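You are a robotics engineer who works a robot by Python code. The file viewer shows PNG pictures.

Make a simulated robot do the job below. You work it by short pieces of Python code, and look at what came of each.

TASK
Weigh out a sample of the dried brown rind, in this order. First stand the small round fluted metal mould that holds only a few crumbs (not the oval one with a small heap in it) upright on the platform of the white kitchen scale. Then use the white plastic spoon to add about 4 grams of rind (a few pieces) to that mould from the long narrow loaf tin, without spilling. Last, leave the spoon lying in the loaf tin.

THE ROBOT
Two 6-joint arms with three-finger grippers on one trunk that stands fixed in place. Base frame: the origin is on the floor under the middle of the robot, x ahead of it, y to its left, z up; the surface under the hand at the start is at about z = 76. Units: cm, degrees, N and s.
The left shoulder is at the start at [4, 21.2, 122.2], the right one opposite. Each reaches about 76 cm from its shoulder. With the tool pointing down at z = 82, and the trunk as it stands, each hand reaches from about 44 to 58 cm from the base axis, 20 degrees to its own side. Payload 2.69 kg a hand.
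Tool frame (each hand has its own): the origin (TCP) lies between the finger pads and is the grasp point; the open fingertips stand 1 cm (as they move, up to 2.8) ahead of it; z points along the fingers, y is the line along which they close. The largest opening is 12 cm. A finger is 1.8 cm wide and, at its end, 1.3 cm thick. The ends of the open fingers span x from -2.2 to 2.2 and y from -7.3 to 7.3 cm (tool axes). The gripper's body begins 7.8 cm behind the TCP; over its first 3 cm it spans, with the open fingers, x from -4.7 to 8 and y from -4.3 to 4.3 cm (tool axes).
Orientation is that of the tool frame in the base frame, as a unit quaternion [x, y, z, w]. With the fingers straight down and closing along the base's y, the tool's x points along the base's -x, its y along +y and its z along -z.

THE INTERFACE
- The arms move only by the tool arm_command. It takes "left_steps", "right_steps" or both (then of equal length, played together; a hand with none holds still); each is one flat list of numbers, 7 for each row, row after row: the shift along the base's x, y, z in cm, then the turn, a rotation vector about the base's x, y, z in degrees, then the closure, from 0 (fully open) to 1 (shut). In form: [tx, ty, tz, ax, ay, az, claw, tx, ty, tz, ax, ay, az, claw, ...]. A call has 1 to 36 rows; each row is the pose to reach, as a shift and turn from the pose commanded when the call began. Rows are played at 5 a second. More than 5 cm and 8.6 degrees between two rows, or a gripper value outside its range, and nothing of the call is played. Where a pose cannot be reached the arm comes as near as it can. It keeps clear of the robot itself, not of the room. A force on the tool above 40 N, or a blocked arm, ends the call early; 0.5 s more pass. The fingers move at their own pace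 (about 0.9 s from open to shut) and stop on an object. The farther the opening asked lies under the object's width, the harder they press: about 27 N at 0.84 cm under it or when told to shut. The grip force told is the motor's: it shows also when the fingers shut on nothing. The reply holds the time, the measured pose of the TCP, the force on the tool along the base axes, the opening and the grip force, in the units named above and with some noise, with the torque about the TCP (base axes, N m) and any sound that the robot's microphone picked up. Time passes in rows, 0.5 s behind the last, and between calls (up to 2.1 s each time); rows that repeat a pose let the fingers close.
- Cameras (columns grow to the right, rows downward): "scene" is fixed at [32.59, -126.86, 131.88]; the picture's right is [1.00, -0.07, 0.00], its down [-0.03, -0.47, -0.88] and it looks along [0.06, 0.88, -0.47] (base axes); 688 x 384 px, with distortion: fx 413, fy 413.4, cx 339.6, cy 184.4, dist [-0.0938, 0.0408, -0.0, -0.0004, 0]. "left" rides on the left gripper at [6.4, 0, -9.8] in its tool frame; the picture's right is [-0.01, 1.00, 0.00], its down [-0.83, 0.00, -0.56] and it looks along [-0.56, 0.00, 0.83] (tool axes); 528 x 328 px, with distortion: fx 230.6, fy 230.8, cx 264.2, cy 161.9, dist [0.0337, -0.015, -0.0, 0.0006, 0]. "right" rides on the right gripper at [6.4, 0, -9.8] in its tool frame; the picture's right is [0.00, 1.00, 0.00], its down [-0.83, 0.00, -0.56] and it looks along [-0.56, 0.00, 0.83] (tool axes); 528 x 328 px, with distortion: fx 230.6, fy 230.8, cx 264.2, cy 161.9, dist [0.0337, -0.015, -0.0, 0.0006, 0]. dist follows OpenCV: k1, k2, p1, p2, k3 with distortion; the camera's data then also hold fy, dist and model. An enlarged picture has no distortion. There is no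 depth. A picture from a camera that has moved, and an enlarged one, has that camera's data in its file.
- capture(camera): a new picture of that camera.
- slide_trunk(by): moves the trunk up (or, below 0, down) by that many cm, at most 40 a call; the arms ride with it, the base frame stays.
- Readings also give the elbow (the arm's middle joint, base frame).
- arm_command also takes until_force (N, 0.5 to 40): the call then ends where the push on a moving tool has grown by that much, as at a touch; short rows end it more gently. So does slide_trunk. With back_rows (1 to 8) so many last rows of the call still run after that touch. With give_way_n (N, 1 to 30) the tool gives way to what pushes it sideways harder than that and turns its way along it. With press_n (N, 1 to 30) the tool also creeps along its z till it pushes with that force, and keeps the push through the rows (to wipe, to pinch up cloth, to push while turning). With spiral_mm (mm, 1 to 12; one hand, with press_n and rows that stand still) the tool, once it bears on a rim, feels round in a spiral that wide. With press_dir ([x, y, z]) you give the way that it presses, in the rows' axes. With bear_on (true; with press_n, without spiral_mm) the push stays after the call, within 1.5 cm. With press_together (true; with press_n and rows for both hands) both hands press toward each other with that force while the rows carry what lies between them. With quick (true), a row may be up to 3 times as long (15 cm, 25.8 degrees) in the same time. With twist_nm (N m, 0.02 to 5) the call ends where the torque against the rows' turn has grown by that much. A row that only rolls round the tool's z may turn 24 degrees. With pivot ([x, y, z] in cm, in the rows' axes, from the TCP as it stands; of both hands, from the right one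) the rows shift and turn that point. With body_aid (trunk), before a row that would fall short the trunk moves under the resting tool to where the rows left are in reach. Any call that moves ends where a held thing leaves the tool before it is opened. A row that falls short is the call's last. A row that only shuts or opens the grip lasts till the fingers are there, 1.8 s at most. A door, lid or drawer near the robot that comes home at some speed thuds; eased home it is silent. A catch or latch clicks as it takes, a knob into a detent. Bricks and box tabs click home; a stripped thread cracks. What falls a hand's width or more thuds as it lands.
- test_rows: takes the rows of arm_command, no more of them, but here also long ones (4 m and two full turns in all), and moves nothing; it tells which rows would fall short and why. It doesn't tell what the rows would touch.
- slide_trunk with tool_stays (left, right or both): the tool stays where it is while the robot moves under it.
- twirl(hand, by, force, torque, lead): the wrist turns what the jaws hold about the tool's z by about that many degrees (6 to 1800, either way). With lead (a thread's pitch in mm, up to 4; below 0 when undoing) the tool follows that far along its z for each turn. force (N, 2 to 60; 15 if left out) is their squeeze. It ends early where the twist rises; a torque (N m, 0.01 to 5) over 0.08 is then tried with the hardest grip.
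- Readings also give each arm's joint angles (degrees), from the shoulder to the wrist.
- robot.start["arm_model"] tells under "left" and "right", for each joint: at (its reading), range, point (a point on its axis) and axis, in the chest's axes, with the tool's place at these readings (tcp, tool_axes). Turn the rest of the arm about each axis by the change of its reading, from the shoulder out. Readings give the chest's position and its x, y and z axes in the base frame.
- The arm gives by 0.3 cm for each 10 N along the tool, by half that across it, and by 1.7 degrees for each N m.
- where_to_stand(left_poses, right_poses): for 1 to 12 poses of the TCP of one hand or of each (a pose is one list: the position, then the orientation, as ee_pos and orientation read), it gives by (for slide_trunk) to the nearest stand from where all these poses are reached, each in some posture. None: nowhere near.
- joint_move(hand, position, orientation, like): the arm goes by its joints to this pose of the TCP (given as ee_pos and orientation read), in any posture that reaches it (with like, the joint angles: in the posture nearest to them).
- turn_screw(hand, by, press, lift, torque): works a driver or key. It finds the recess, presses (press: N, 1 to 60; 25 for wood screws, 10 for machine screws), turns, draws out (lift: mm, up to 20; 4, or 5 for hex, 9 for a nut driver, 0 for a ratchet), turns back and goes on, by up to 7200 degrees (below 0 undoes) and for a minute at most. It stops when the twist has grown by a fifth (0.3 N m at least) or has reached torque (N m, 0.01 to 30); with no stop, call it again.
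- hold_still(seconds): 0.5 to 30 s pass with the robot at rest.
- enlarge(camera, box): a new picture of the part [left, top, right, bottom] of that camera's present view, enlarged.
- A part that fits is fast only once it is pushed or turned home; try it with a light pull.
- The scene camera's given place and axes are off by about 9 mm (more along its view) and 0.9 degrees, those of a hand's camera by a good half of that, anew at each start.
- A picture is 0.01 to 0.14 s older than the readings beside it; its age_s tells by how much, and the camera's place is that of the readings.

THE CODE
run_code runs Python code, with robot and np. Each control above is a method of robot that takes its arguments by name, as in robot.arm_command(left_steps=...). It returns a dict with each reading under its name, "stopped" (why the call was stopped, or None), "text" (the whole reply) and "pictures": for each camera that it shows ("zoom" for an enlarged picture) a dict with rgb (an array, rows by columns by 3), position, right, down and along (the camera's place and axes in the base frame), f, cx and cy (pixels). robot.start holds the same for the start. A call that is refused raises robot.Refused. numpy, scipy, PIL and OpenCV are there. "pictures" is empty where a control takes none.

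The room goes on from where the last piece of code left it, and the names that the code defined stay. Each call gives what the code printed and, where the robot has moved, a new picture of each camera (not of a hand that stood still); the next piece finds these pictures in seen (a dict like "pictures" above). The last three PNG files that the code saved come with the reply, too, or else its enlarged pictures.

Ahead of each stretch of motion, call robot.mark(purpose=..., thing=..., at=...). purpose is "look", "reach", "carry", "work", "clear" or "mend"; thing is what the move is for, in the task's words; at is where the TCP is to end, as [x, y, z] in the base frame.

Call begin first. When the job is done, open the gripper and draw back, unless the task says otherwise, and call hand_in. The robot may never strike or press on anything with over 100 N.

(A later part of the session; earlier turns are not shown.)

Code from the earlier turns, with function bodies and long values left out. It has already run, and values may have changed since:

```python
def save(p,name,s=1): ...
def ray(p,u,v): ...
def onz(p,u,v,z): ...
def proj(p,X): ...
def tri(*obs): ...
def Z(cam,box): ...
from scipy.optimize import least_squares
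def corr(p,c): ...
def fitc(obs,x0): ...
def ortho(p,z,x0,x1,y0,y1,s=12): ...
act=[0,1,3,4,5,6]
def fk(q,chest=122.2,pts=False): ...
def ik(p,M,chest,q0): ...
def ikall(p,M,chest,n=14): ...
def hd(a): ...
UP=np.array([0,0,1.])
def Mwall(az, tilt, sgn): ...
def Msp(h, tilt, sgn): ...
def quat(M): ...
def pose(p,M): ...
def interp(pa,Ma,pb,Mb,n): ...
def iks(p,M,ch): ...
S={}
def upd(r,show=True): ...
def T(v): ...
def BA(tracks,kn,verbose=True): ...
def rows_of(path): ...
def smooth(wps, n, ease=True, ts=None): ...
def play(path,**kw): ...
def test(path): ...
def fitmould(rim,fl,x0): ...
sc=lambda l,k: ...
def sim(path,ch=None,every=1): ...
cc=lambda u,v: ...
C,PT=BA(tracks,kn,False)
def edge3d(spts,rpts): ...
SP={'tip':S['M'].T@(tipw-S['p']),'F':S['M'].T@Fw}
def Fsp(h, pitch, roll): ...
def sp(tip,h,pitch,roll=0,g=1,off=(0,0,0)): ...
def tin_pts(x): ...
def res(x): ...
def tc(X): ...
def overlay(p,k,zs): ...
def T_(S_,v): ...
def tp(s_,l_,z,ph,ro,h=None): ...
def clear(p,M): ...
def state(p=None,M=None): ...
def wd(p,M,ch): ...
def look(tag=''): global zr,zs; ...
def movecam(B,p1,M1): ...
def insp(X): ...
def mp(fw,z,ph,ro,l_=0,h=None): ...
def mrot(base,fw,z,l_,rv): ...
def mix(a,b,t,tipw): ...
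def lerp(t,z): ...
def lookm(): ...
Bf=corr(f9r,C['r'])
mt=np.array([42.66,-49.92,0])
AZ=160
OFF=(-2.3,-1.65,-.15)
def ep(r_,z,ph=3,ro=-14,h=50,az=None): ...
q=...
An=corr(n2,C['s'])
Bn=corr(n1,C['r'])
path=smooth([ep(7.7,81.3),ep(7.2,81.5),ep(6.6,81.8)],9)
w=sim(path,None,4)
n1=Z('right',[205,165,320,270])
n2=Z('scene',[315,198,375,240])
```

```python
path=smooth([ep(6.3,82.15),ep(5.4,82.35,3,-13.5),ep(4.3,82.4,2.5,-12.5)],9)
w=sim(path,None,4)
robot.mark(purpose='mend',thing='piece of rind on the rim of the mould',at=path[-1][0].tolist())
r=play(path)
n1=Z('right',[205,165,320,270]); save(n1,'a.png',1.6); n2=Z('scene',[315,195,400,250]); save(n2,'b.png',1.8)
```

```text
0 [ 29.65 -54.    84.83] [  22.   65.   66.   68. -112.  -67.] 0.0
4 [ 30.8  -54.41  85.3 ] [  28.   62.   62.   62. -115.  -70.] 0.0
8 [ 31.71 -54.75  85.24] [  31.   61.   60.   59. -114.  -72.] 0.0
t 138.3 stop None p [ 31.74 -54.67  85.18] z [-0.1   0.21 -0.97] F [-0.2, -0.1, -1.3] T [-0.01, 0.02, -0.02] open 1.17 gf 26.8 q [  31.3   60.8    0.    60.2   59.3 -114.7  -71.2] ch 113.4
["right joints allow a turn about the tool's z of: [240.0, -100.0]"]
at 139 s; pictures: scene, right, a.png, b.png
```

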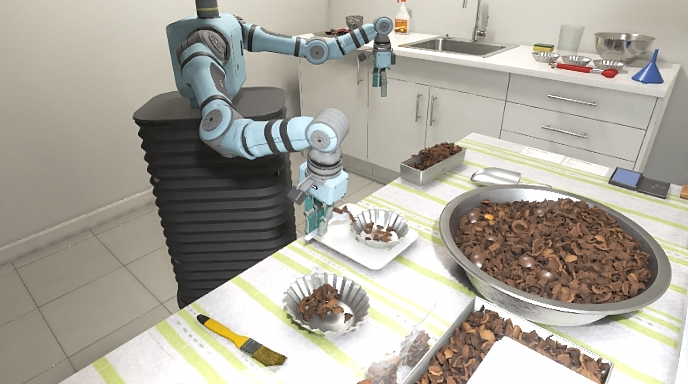

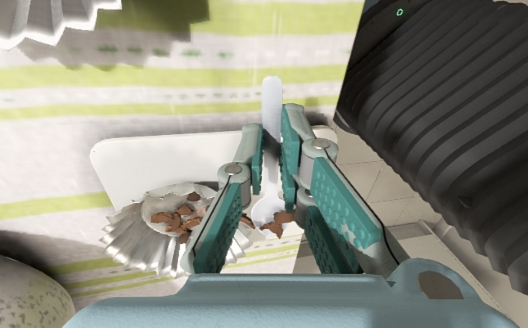

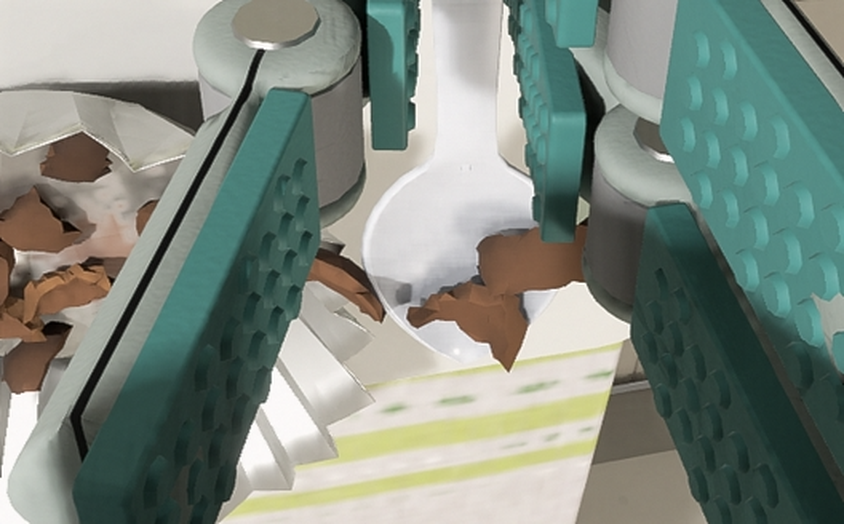

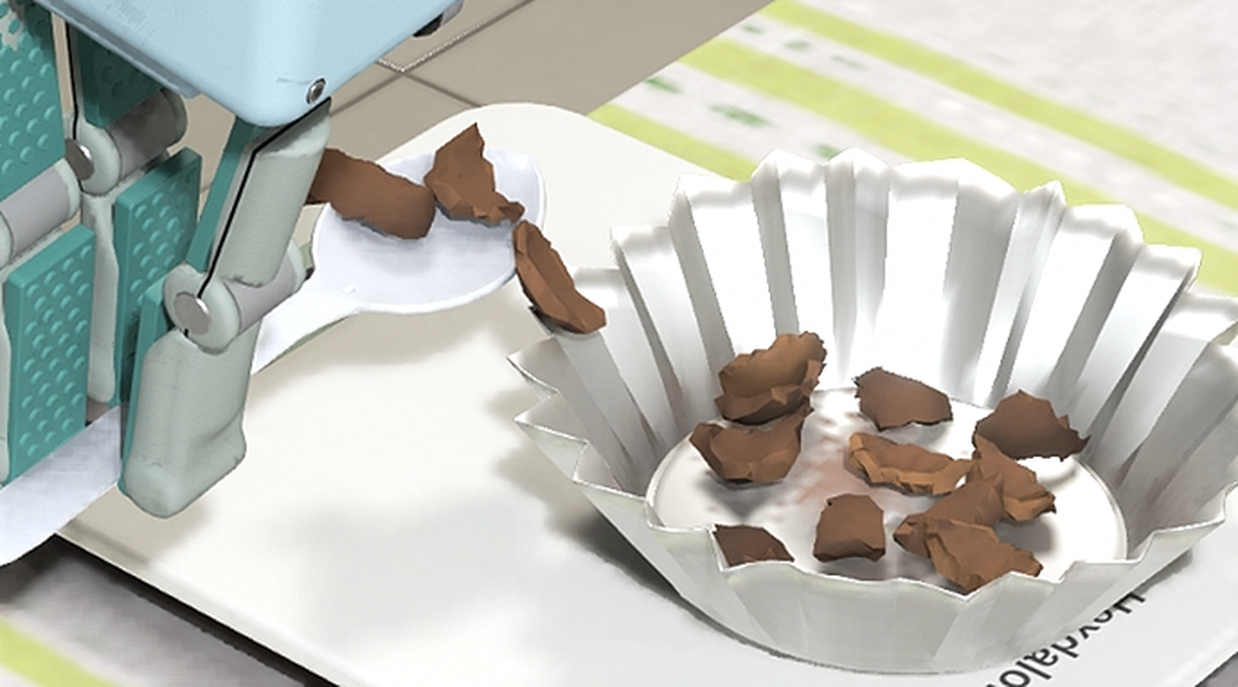

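```python
n3=Z('scene',[342,205,366,228]); save(n3,'a.png',1.8); n4=Z('right',[228,200,272,250]); save(n4,'b.png',2.2); n5=Z('scene',[295,185,425,275]); save(n5,'c.png',1.4)
An=corr(n2,C['s']); Bn=corr(n1,C['r'])
for n,a_,b_ in (('flake top',(521,224),(381,318)),('spoon tip',(532,156),(464,363)),('flute A',(611,228),(375,333)),('flute B',(679,176),(374,400))):
    X,e=tri((An,a_[0]/1.8,a_[1]/1.8),(Bn,b_[0]/1.6,b_[1]/1.6)); print(n,X,round(e[0],2))
print('model tip',T(SP['tip']),'edge',T(SP['tip']+SP['F']@np.array(OFF)))
```

```text
flake top [ 38.53 -48.36  82.97] 0.03
spoon tip [ 38.95 -45.44  82.6 ] 0.03
flute A [ 40.35 -46.11  81.33] 0.02
flute B [ 41.75 -44.73  81.56] 0.0
model tip [ 38.96 -45.6   82.71] edge [ 38.67 -48.39  82.31]
at 139 s; pictures: a.png, b.png, c.png
```

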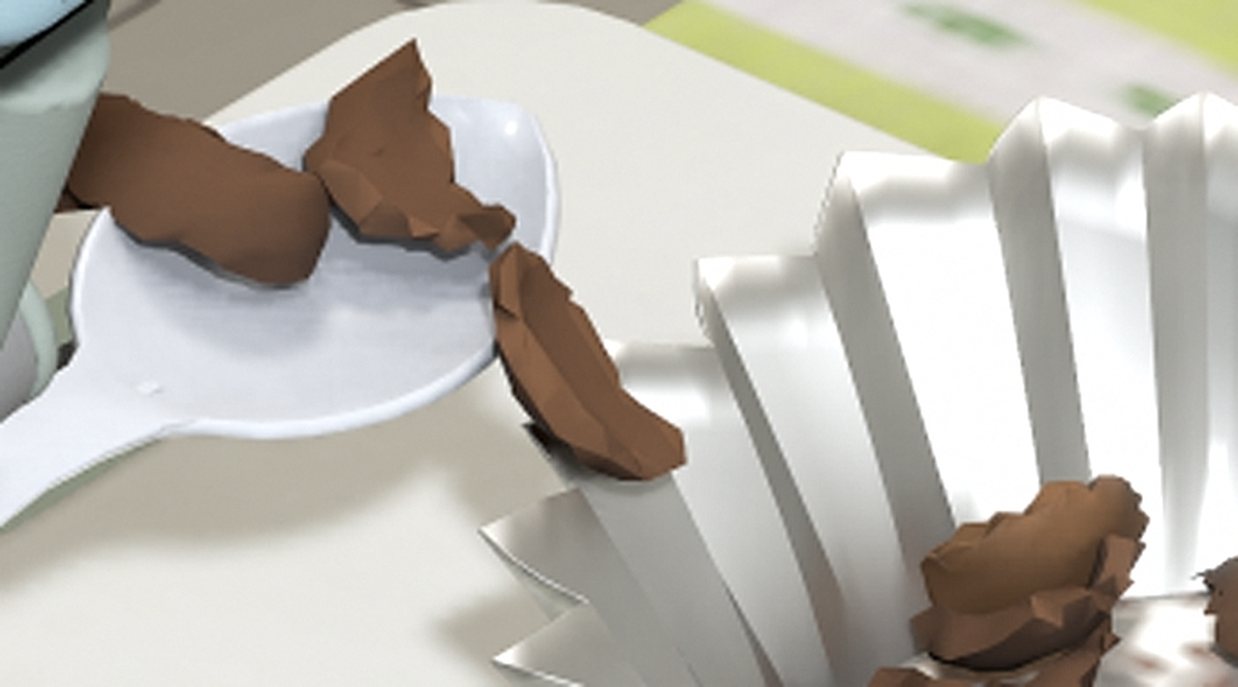

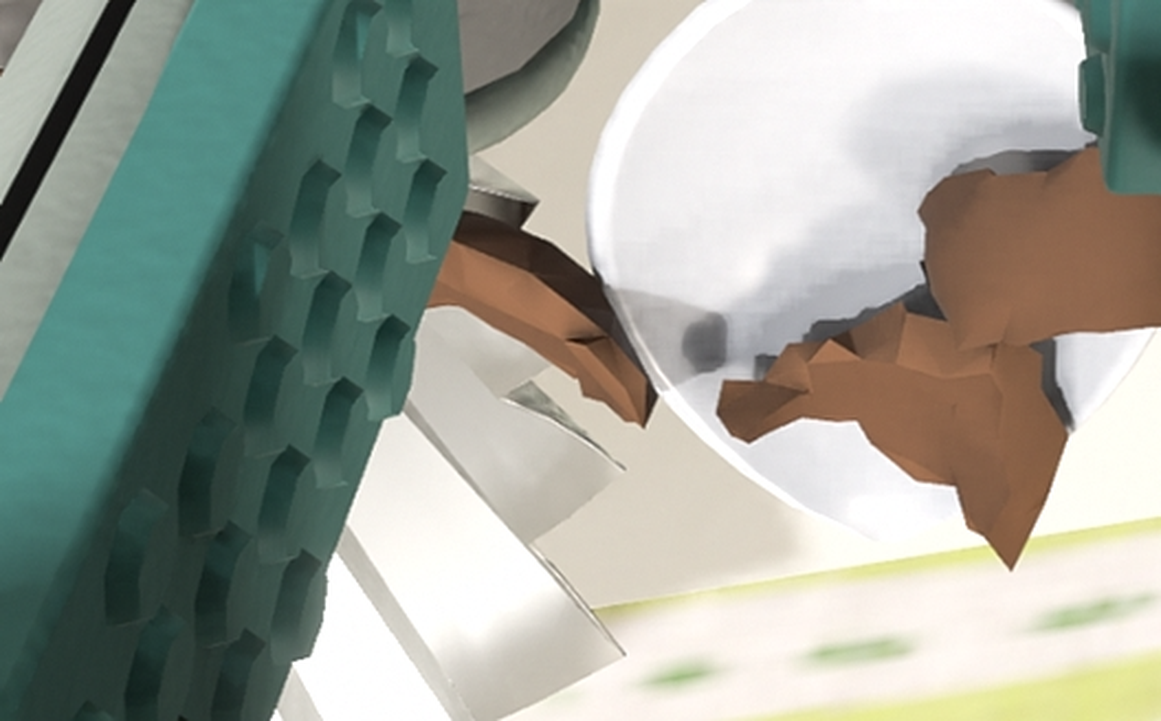

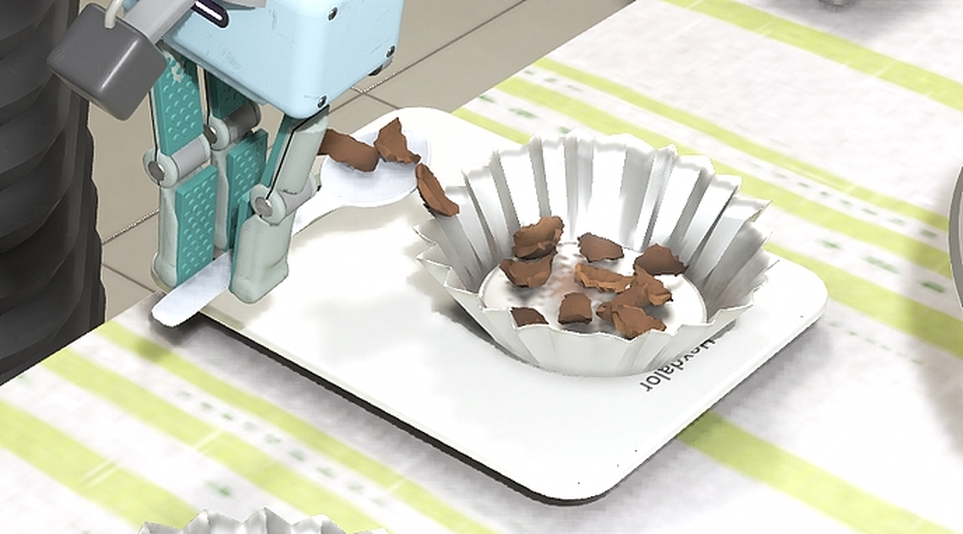

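```python
path=smooth([ep(3.9,83.0,2.5,-12)],5)
w=sim(path,None,4)
robot.mark(purpose='mend',thing='piece of rind on the rim of the mould',at=path[-1][0].tolist())
r=play(path)
def lookn():
    global n3,n4
    n3=Z('scene',[340,200,385,235]); save(n3,'a.png',1.8); n4=Z('right',[215,195,285,255]); save(n4,'b.png',2)
lookn()
```

```text
0 [ 31.74 -54.76  85.3 ] [  32.   61.   60.   59. -114.  -72.] 0.0
4 [ 32.06 -54.88  85.83] [  33.   61.   59.   58. -115.  -72.] 0.0
t 140.3 stop None p [ 32.13 -54.77  85.85] z [-0.1   0.2  -0.97] F [-0.6, 0.5, 0.0] T [-0.03, 0.03, -0.01] open 1.17 gf 27.4 q [  32.9   60.6    0.    59.9   58.1 -115.3  -71.5] ch 113.4
["right joints allow a turn about the tool's z of: [240.0, -100.0]"]
at 141 s; pictures: scene, right, a.png, b.png
```

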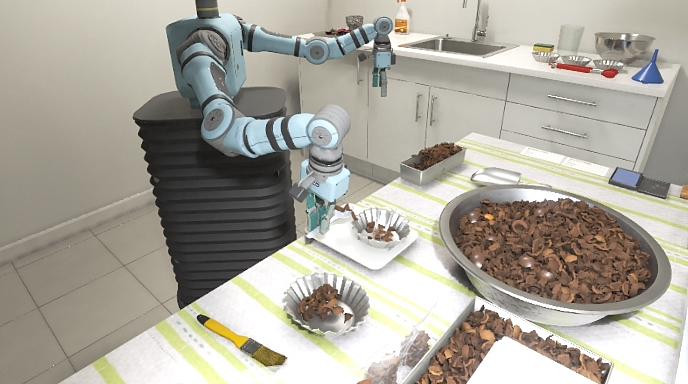

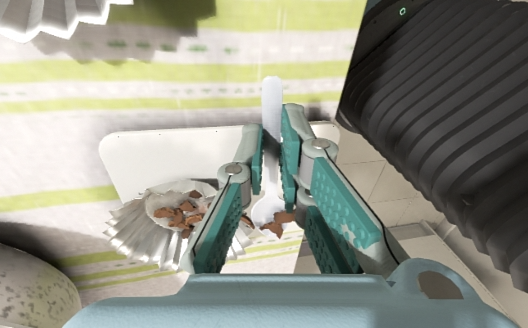

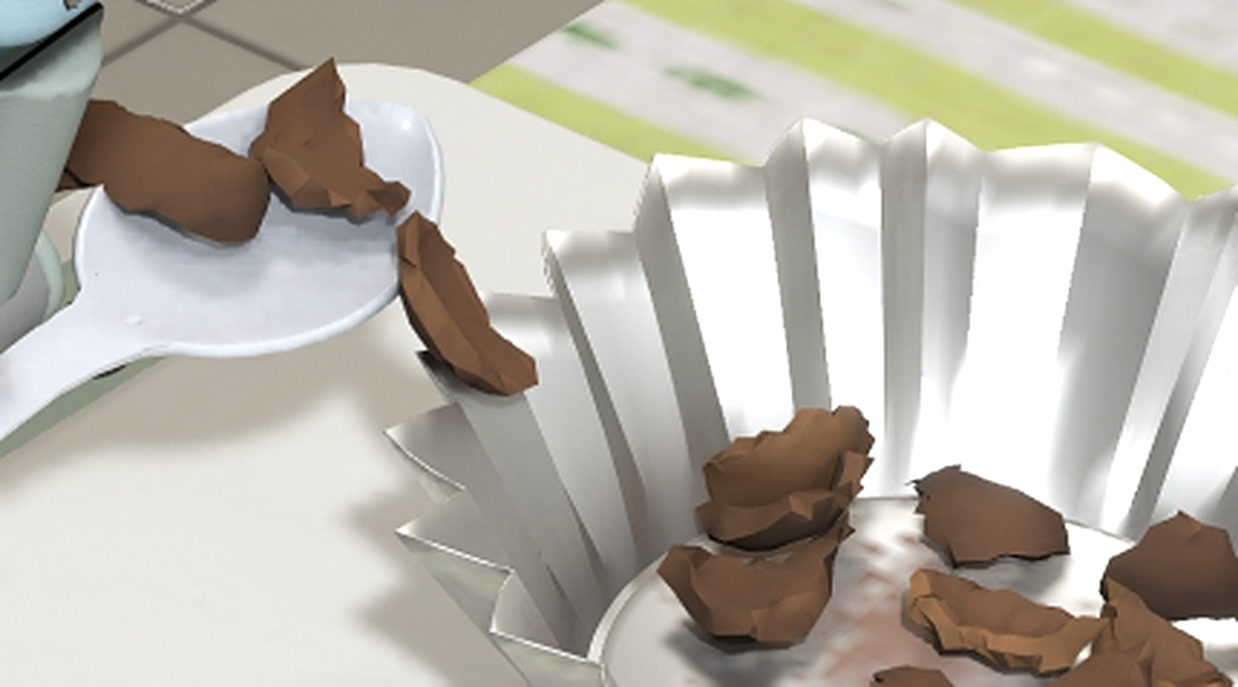

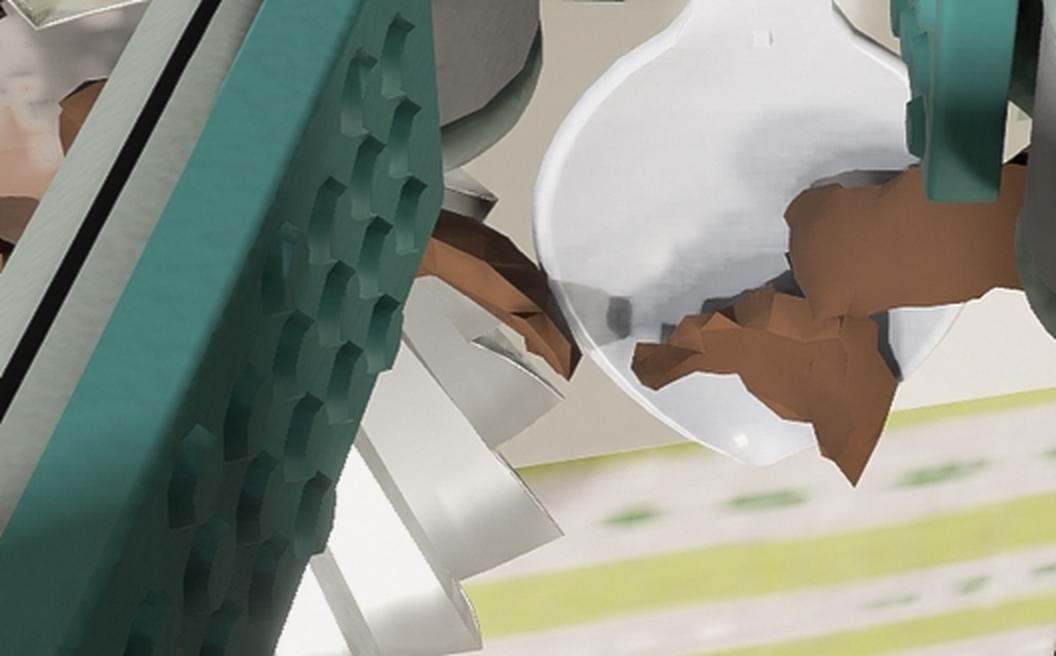

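```python
An=corr(n3,C['s']); Bn=corr(n4,C['r']); Q={}
for n,a_,b_ in (('flake top',(411,214),(570,379)),('spoon tip',(423,110),(761,465)),('flute A',(543,232),(564,397)),('flute B',(653,155),(564,535)),('flute C',(803,119),(482,648)),('flute 0',(416,351),(498,201)),('flake corner',(402,262),(515,317))):
    X,e=tri((An,a_[0]/1.8,a_[1]/1.8),(Bn,b_[0]/2,b_[1]/2)); Q[n]=X; print(n,X,round(e[0],2))
o1,d1=ray(Bn,520/2,305/2); _,d2=ray(Bn,425/2,250/2); nn=np.cross(d1,d2)
for uv in ((535,380),(500,393),(460,375),(430,345)):
    o,d=ray(An,uv[0]/1.8,uv[1]/1.8); X=o+d*((o1-o)@nn)/(d@nn); print(uv,X,np.linalg.norm(X-Q['flake top']))
n6=Z('scene',[340,198,420,255]); save(n6,'a.png',2); n7=Z('right',[95,170,270,285]); save(n7,'b.png',2.4)
```

```text
flake top [ 39.01 -48.56  83.63] 0.04
spoon tip [ 39.39 -45.54  83.14] 0.02
flute A [ 40.73 -46.35  81.91] 0.02
flute B [ 42.18 -44.84  81.98] 0.03
flute C [ 44.05 -44.05  81.91] 0.04
flute 0 [ 39.03 -48.99  82.05] 0.02
flake corner [ 38.85 -49.31  83.46] 0.03
(535, 380) [ 40.42 -48.62  81.32] 2.6986255848370186
(500, 393) [ 39.91 -49.74  81.9 ] 2.2750087353384365
(460, 375) [ 39.41 -50.28  82.52] 2.0888885674730036
(430, 345) [ 39.07 -50.33  82.97] 1.8961948888908895
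at 141 s; pictures: a.png, b.png
```

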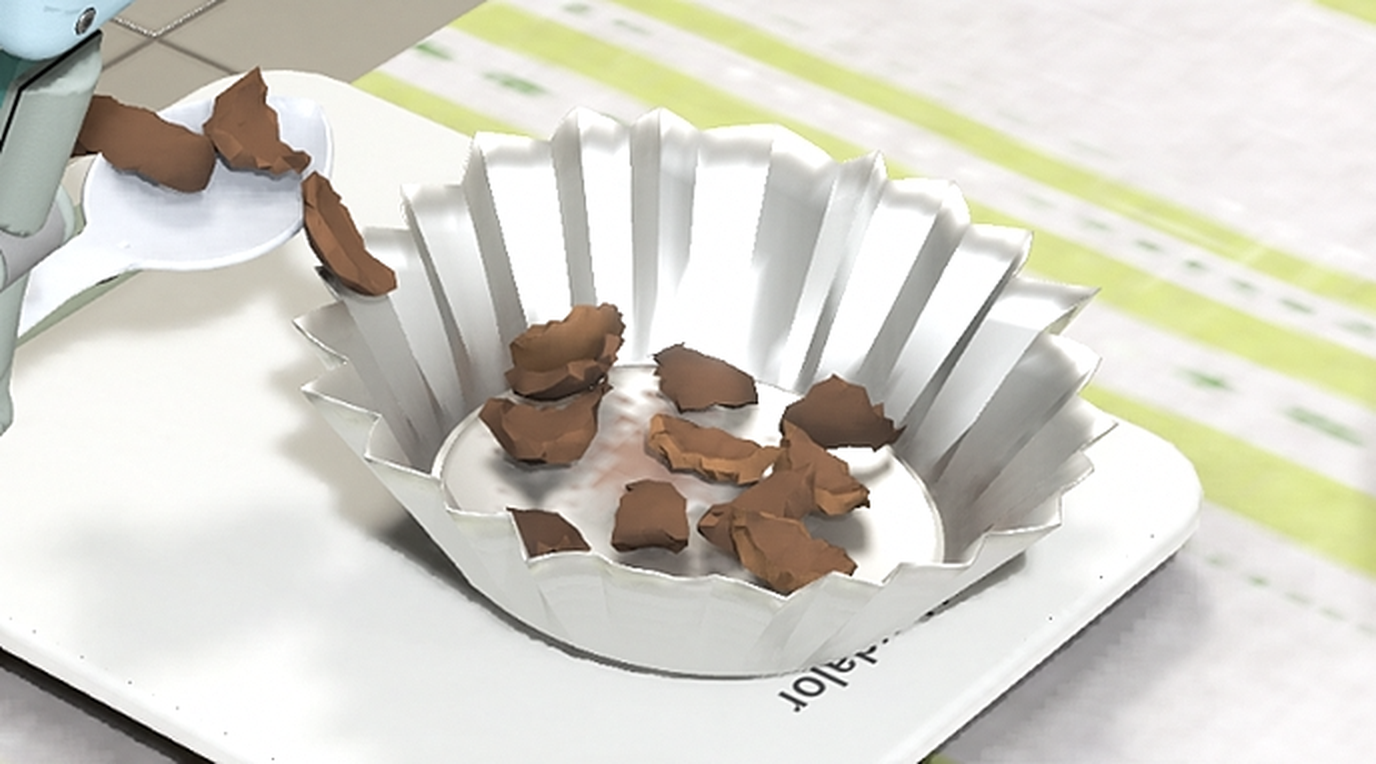

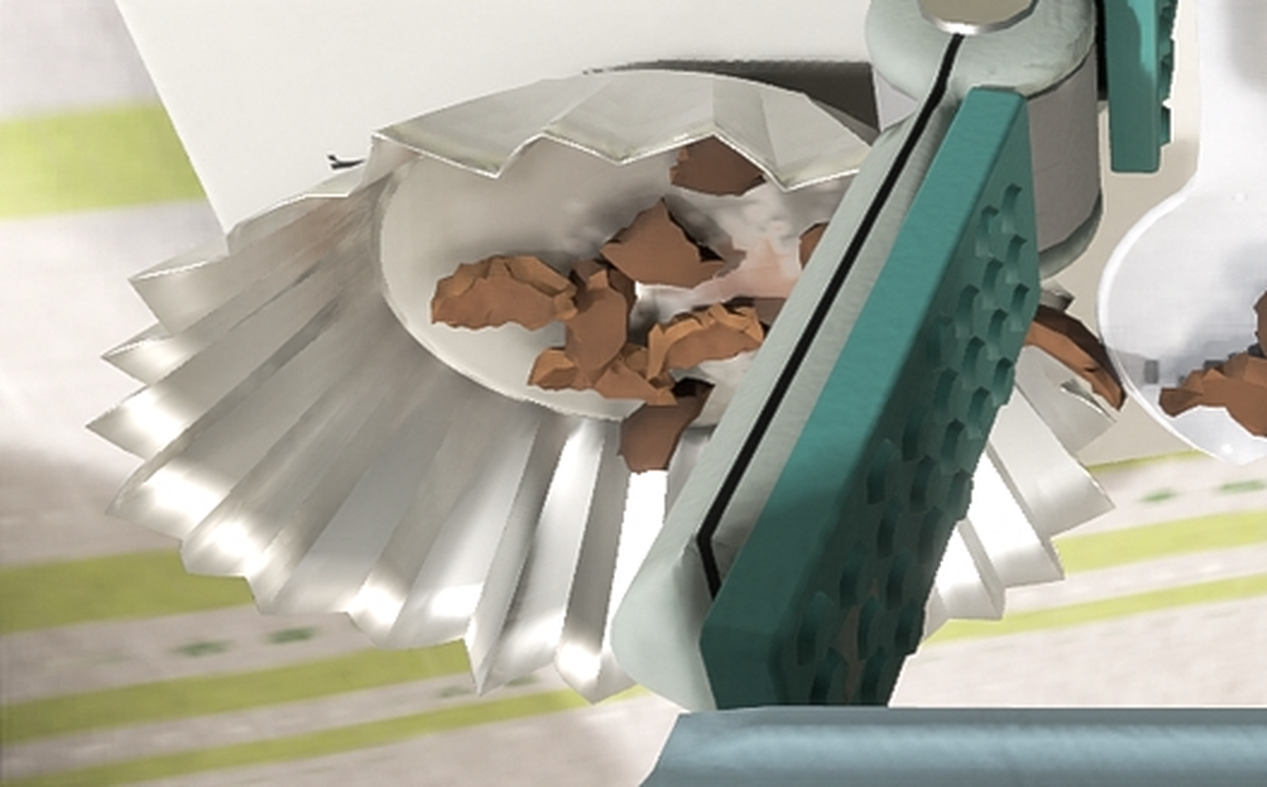

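```python
path=smooth([ep(4.3,82.2,2.5,-12),ep(5.0,81.9,2.5,-12)],8)
w=sim(path,None,4)
robot.mark(purpose='mend',thing='piece of rind on the rim of the mould',at=path[-1][0].tolist())
r=play(path)
lookn(); n6=Z('scene',[335,198,420,262]); save(n6,'c.png',1.6)
```

```text
0 [ 32.05 -54.87  85.76] [  33.   61.   59.   58. -115.  -72.] 0.0
4 [ 31.52 -54.68  84.91] [  29.   62.   61.   61. -113.  -71.] 0.0
7 [ 31.03 -54.5   84.73] [  26.   63.   63.   64. -112.  -69.] 0.0
t 142.5 stop None p [ 31.11 -54.36  84.68] z [-0.1   0.2  -0.97] F [-0.4, 0.4, -0.3] T [0.03, -0.03, -0.04] open 1.17 gf 26.3 q [  26.1   63.     0.    63.9   64.2 -112.   -68.5] ch 113.4
["right joints allow a turn about the tool's z of: [240.0, -100.0]"]
at 143 s; pictures: scene, right, a.png, b.png, c.png
```

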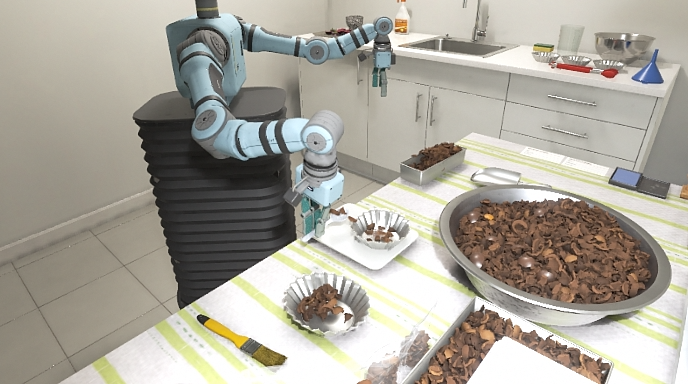

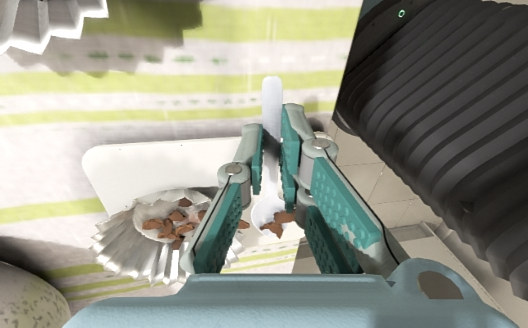

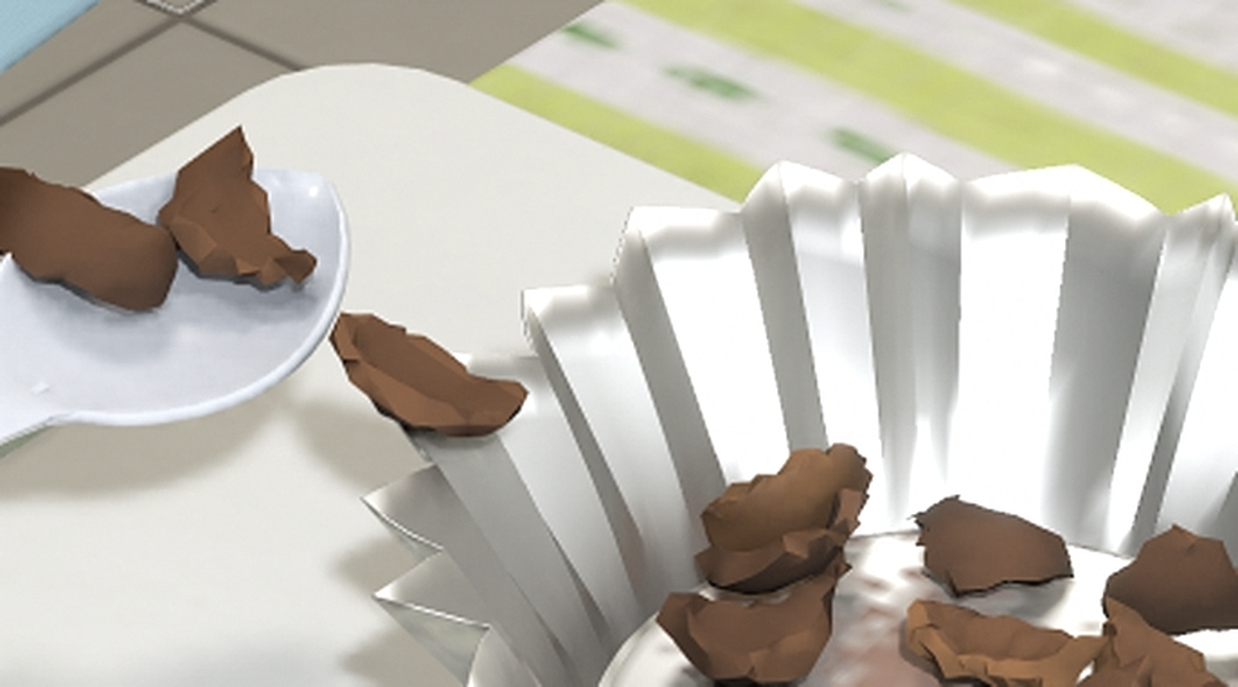

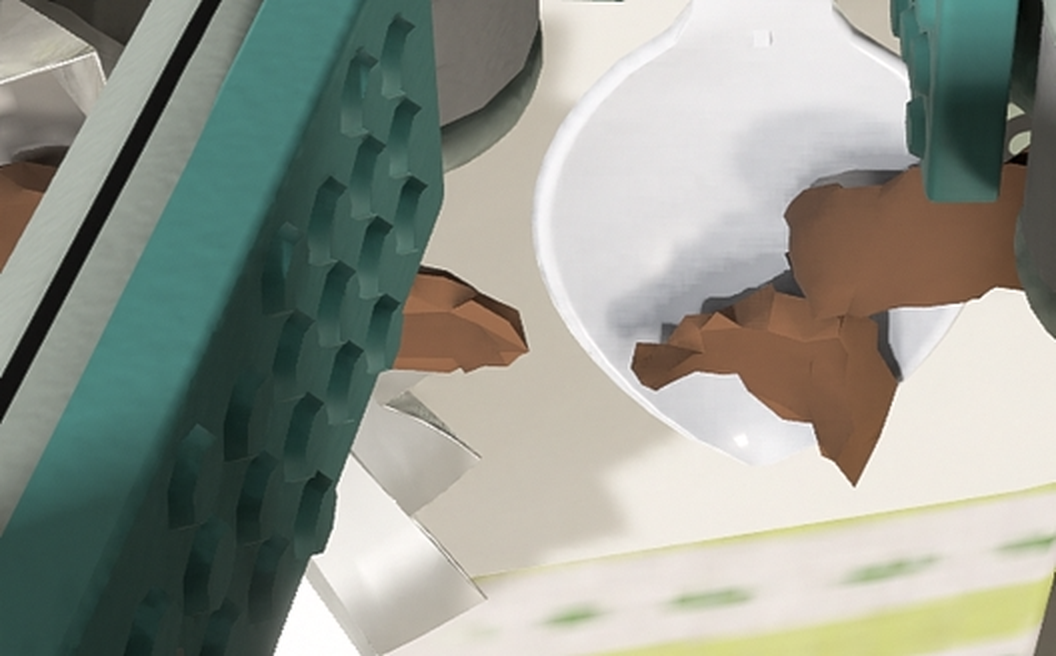

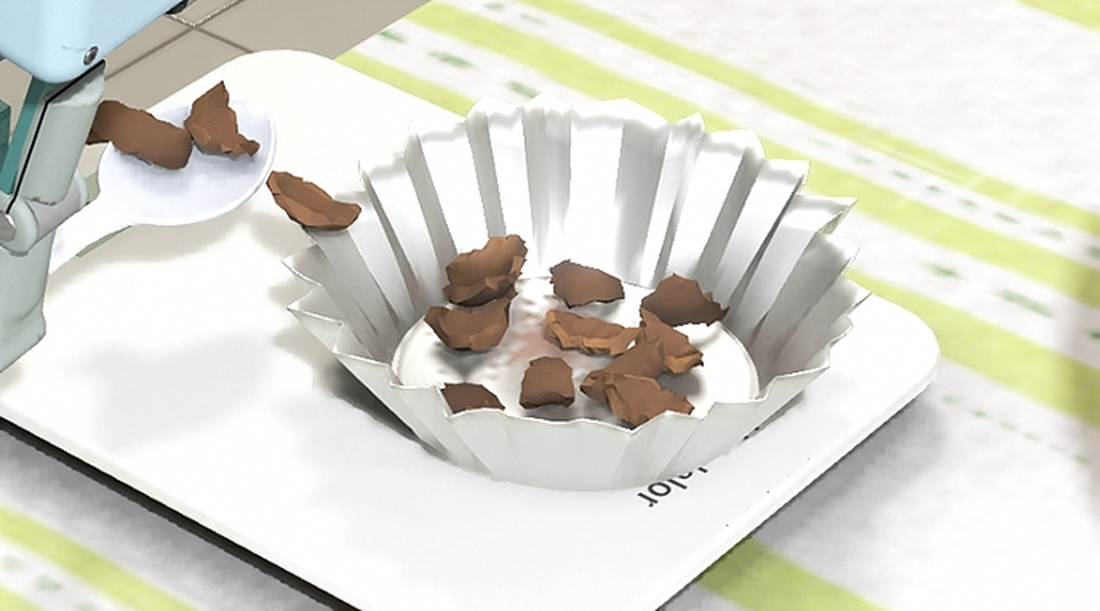

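```python
rg=np.random.default_rng(1); N=2000000
for cv in (0.,.3):
    b=rg.uniform(22.5,23.5,N); m=rg.uniform(.2,.8,N)[:,None]*np.exp(cv*rg.standard_normal((N,12))-cv*cv/2); c=np.cumsum(m,1)
    ok=(b+c[:,1]<23.5)&(np.round(b+c[:,5])==25)&(np.round(b+c[:,9])==27)
    for n,v in (('9',c[ok,8]),('10',c[ok,8]+m[ok,10]),('11',c[ok,8]+m[ok,10]+m[ok,11])):
        print(cv,n,np.percentile(v,[2,16,50,84,98]),'P27',np.mean(np.round(b[ok]+v)==27).round(2),'within1',np.mean(abs(v-4)<1).round(3))
An=corr(n3,C['s']); Bn=corr(n4,C['r'])
for n,a_,b_ in (('flake out',(341,314),(527,351)),('corner',(347,363),(474,294)),('spoon tip',(330,178),(761,465)),('flute A',(522,290),(481,457)),('flute B',(631,206),(487,598))):
    X,e=tri((An,a_[0]/1.8,a_[1]/1.8),(Bn,b_[0]/2,b_[1]/2)); Q[n]=X; print(n,X,round(e[0],2))
print([onz(An,525/1.8,392/1.8,z) for z in (81.2,81.5,81.8)])
A9=corr(n6,C['s']); pts=np.array([onz(A9,u,v,81.3) for u,v in sc([(282,259),(289,309),(335,353),(359,161),(412,120),(480,97),(703,113),(809,161),(858,198),(869,293),(840,359),(790,385),(635,427)],1.6)])
print(least_squares(lambda x:np.linalg.norm(pts[:,:2]-x[:2],axis=1)-x[2],[42,-49,7]).x)
for h,ph,ro in ((110,35,10),(125,35,10),(140,35,10),(140,45,20)):
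    p,M,g=sp([40.1,-48.9,81.3],h,ph,ro); q,e=ik(p,M,S['ch'],[30,45,0,90,10,-110,-140]); print(h,ph,ro,np.round(q[act]),round(e,2))
```

```text
0.0 9 [3.45 3.58 3.79 4.1  4.36] P27 0.32 within1 1.0
0.0 10 [3.83 3.97 4.21 4.55 4.84] P27 1.0 within1 1.0
0.0 11 [4.21 4.37 4.63 5.01 5.32] P27 0.8 within1 0.836
0.3 9 [3.23 3.49 3.77 4.1  4.4 ] P27 0.39 within1 0.999
0.3 10 [3.57 3.87 4.2  4.58 4.97] P27 0.86 within1 0.983
0.3 11 [3.89 4.24 4.63 5.07 5.54] P27 0.71 within1 0.801
flake out [ 38.24 -48.34  82.22] 0.06
corner [ 38.27 -48.84  81.86] 0.05
spoon tip [ 38.33 -45.26  82.13] 0.06
flute A [ 40.49 -46.33  81.14] 0.04
flute B [ 41.93 -44.83  81.29] 0.04
[array([ 40.3 , -48.67,  81.2 ]), array([ 40.26, -49.12,  81.5 ]), array([ 40.21, -49.58,  81.8 ])]
[ 45.17 -50.99   6.88]
110 35 10 [  26.   57.   87.   36.  -93. -120.] 0.0
125 35 10 [  27.   57.   84.   42.  -88. -136.] 0.0
140 35 10 [  30.   56.   80.   48.  -86. -153.] 0.0
140 45 20 [  -0.   79.   92.   70.  -50. -143.] 0.0
at 143 s; pictures: none, as the robot has not moved
```

```python
mt=np.array([45.2,-50.9,0])
tgt=np.array([39.95,-48.85,82.7])
path=smooth([sp([38.5,-45.6,85.0],53,5,-5),sp([41,-47,85.2],95,19,3),sp([40.5,-48.9,84.6],132,29,5),sp(tgt,140,32,5)],27)
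w=sim(path,None,3); test(path)
if w<.15:
    robot.mark(purpose='mend',thing='piece of rind on the rim of the mould',at=path[-1][0].tolist())
    r=play(path)
    n3=Z('scene',[340,200,385,235]); save(n3,'a.png',1.8); n4=Z('right',[235,195,305,255]); save(n4,'b.png',2); n6=Z('scene',[310,185,420,262]); save(n6,'c.png',1.3)
```

```text
0 [ 31.04 -54.51  84.86] [  26.   63.   64.   64. -112.  -69.] 0.0
3 [ 31.28 -54.64  86.7 ] [  23.   67.   71.   68. -110.  -66.] 0.0
6 [ 32.28 -55.05  88.55] [  23.   68.   76.   66. -110.  -67.] 0.0
9 [ 35.33 -56.06  89.68] [  35.   60.   73.   49. -115.  -84.] 0.0
12 [ 39.7  -57.16  90.47] [  47.   51.   65.   30. -113. -110.] 0.0
15 [ 43.05 -57.31  91.18] [  50.   48.   63.   24. -108. -129.] 0.0
18 [ 45.61 -56.72  91.78] [  50.   47.   65.   26. -104. -144.] 0.0
21 [ 46.52 -55.96  91.97] [  46.   49.   70.   32. -100. -153.] 0.0
24 [ 46.58 -54.99  90.84] [  40.   51.   75.   37.  -96. -155.] 0.0
26 [ 46.58 -54.76  90.54] [  38.   51.   76.   38.  -95. -155.] 0.0
every row is in reach
t 148.4 stop None p [ 46.58 -54.71  90.57] z [ 0.36 -0.19 -0.91] F [0.2, -0.2, 0.8] T [0.0, -0.04, -0.01] open 1.17 gf 26.7 q [  38.6   51.     0.    76.4   37.9  -95.8 -154.6] ch 113.4
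["right joints allow a turn about the tool's z of: [320.0, -10.0]"]
at 149 s; pictures: scene, right, a.png, b.png, c.png
```

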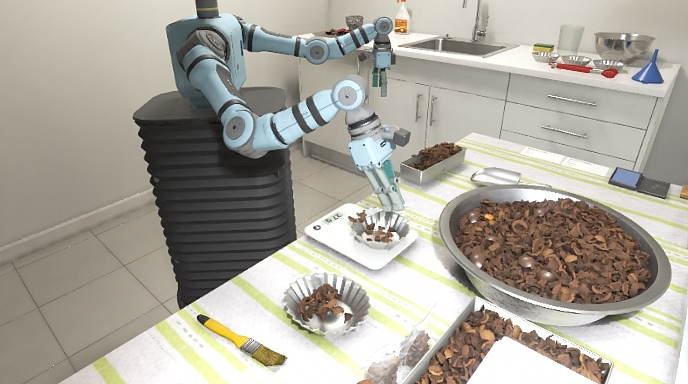

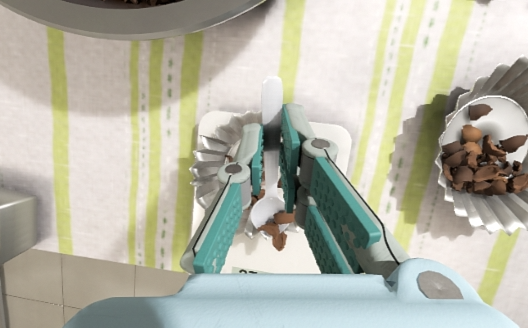

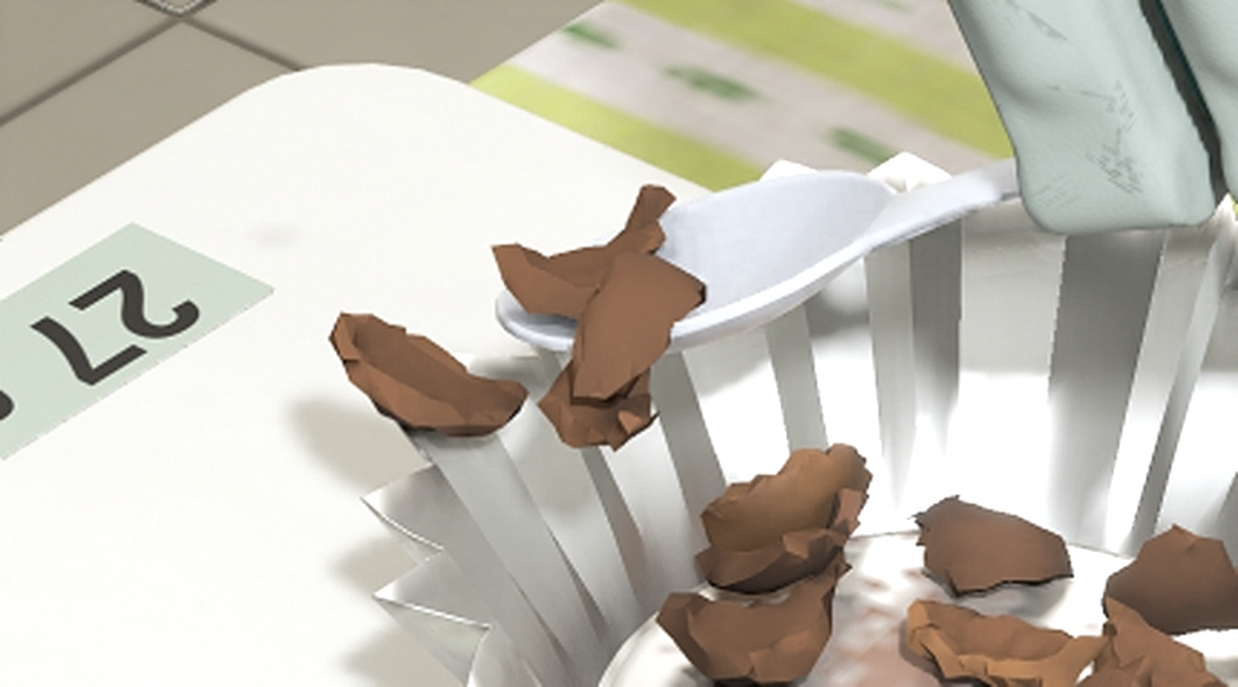

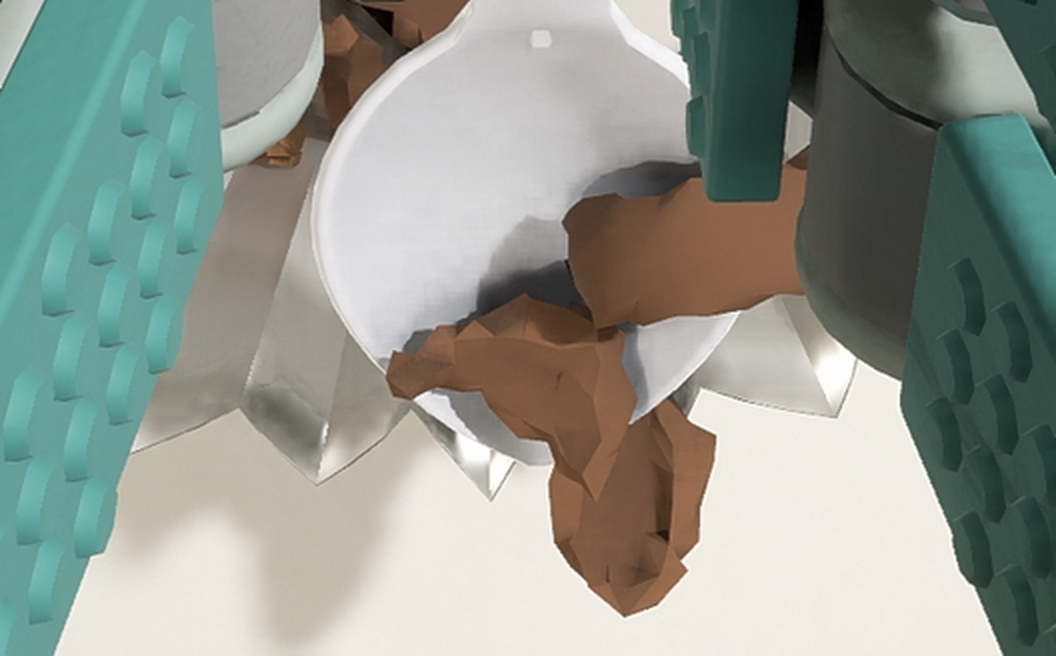

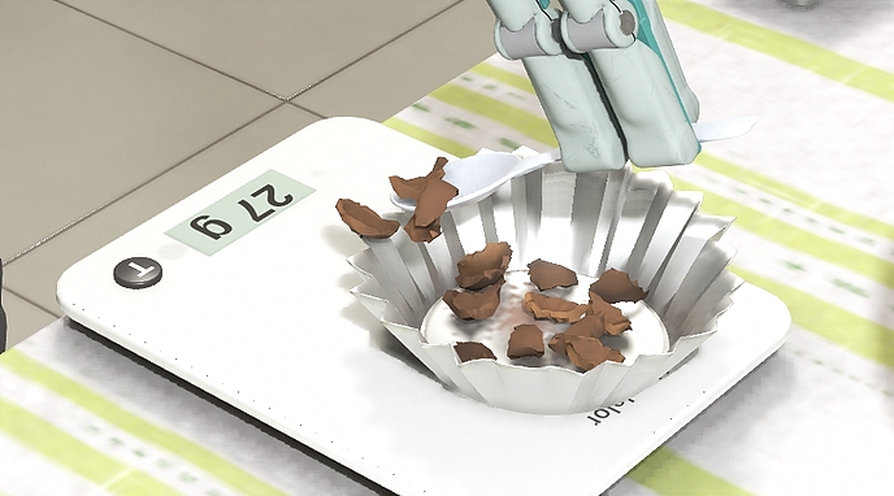

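```python
An=corr(n3,C['s']); Bn=corr(n4,C['r'])
for n,a_,b_ in (('flake out',(341,314),(624,616)),('corner',(347,363),(687,569)),('side',(445,432),(716,435)),('side b',(480,432),(716,435)),('side c',(480,432),(667,397)),('inner',(525,392),(667,397)),('spoon tip',(506,292),(538,464)),('flute A',(522,290),(317,485)),('flute -1',(362,498),(838,416)),('tipflake',(493,246),(594,498))):
    X,e=tri((An,a_[0]/1.8,a_[1]/1.8),(Bn,b_[0]/2,b_[1]/2)); Q[n]=X; print(n,X,round(e[0],2),'r',round(np.linalg.norm((X-mt)[:2]),2))
print('model tip',T(SP['tip']),proj(An,T(SP['tip']))*1.8,proj(Bn,T(SP['tip']))*2)
for uv in ((491,499),(700,388),(410,402),(838,416)): X=onz(Bn,uv[0]/2,uv[1]/2,81.25); print(uv,X,np.linalg.norm((X-mt)[:2]))
for z in (81.2,81.5,81.8): X=onz(An,525/1.8,392/1.8,z); print(X,proj(Bn,X)*2)
```

```text
flake out [ 38.19 -48.33  82.17] 0.04 r 7.47
corner [ 38.17 -49.02  81.98] 0.08 r 7.27
side [ 39.09 -50.    81.74] 0.22 r 6.18
side b [ 39.33 -50.14  81.93] 0.38 r 5.92
side c [ 39.53 -49.79  81.55] 0.19 r 5.78
inner [ 39.92 -50.07  82.31] 0.28 r 5.34
spoon tip [ 40.01 -48.8   82.69] 0.06 r 5.6
flute A [ 40.44 -46.43  81.18] 0.04 r 6.53
flute -1 [ 38.23 -50.79  81.31] 0.05 r 6.97
tipflake [ 39.84 -49.32  83.61] 0.03 r 5.59
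model tip [ 39.93 -48.77  82.77] [[493.65 281.73]] [[538.69 470.98]]
(491, 499) [ 39.37 -47.67  81.25] 6.663220526749809
(700, 388) [ 39.11 -49.91  81.25] 6.1675856370593065
(410, 402) [ 40.57 -47.66  81.25] 5.649467834990829
(838, 416) [ 38.16 -50.76  81.25] 7.042853640218539
[ 40.3  -48.67  81.2 ] [[513.57 361.91]]
[ 40.26 -49.12  81.5 ] [[554.43 352.92]]
[ 40.21 -49.58  81.8 ] [[596.63 343.64]]
at 149 s; pictures: none, as the robot has not moved
```

```python
print([onz(An,600/1.8,447/1.8,z) for z in (79.5,81,82,83,84)])
path=smooth([sp([39.85,-49.3,82.3],140,33,-3),sp([39.8,-49.3,81.05],140,34,-5)],10,ts=np.array([0,.4,1]))
w=sim(path,None,3); test(path)
def lookp():
    global n3,n4,n6
    n3=Z('scene',[340,200,385,235]); save(n3,'a.png',1.8); n4=Z('right',[235,195,305,255]); save(n4,'b.png',1.8); n6=Z('scene',[310,185,420,262]); save(n6,'c.png',1.3)
if w<.15:
    robot.mark(purpose='mend',thing='piece of rind on the rim of the mould',at=path[-1][0].tolist())
    r=play(path); lookp()
```

```text
[array([ 41.32, -47.3 ,  79.5 ]), array([ 41.07, -49.56,  81.  ]), array([ 40.91, -51.06,  82.  ]), array([ 40.74, -52.56,  83.  ]), array([ 40.57, -54.06,  84.  ])]
0 [ 46.58 -54.78  90.54] [  39.   51.   76.   37.  -96. -155.] 0.0
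3 [ 46.55 -54.9   90.36] [  40.   46.   77.   26. -100. -154.] 0.0
6 [ 46.48 -54.86  89.7 ] [  39.   45.   78.   23. -100. -153.] 0.0
9 [ 46.43 -54.76  89.21] [  38.   45.   78.   22.  -99. -152.] 0.0
every row is in reach
t 150.6 stop None p [ 46.47 -54.68  89.47] z [ 0.28 -0.34 -0.9 ] F [0.6, 0.2, -0.8] T [-0.03, 0.02, -0.02] open 1.17 gf 26.6 q [  38.4   44.9    0.    79.    22.4  -99.5 -152.3] ch 113.4
["right joints allow a turn about the tool's z of: [320.0, -20.0]"]
at 151 s; pictures: scene, right, a.png, b.png, c.png
```

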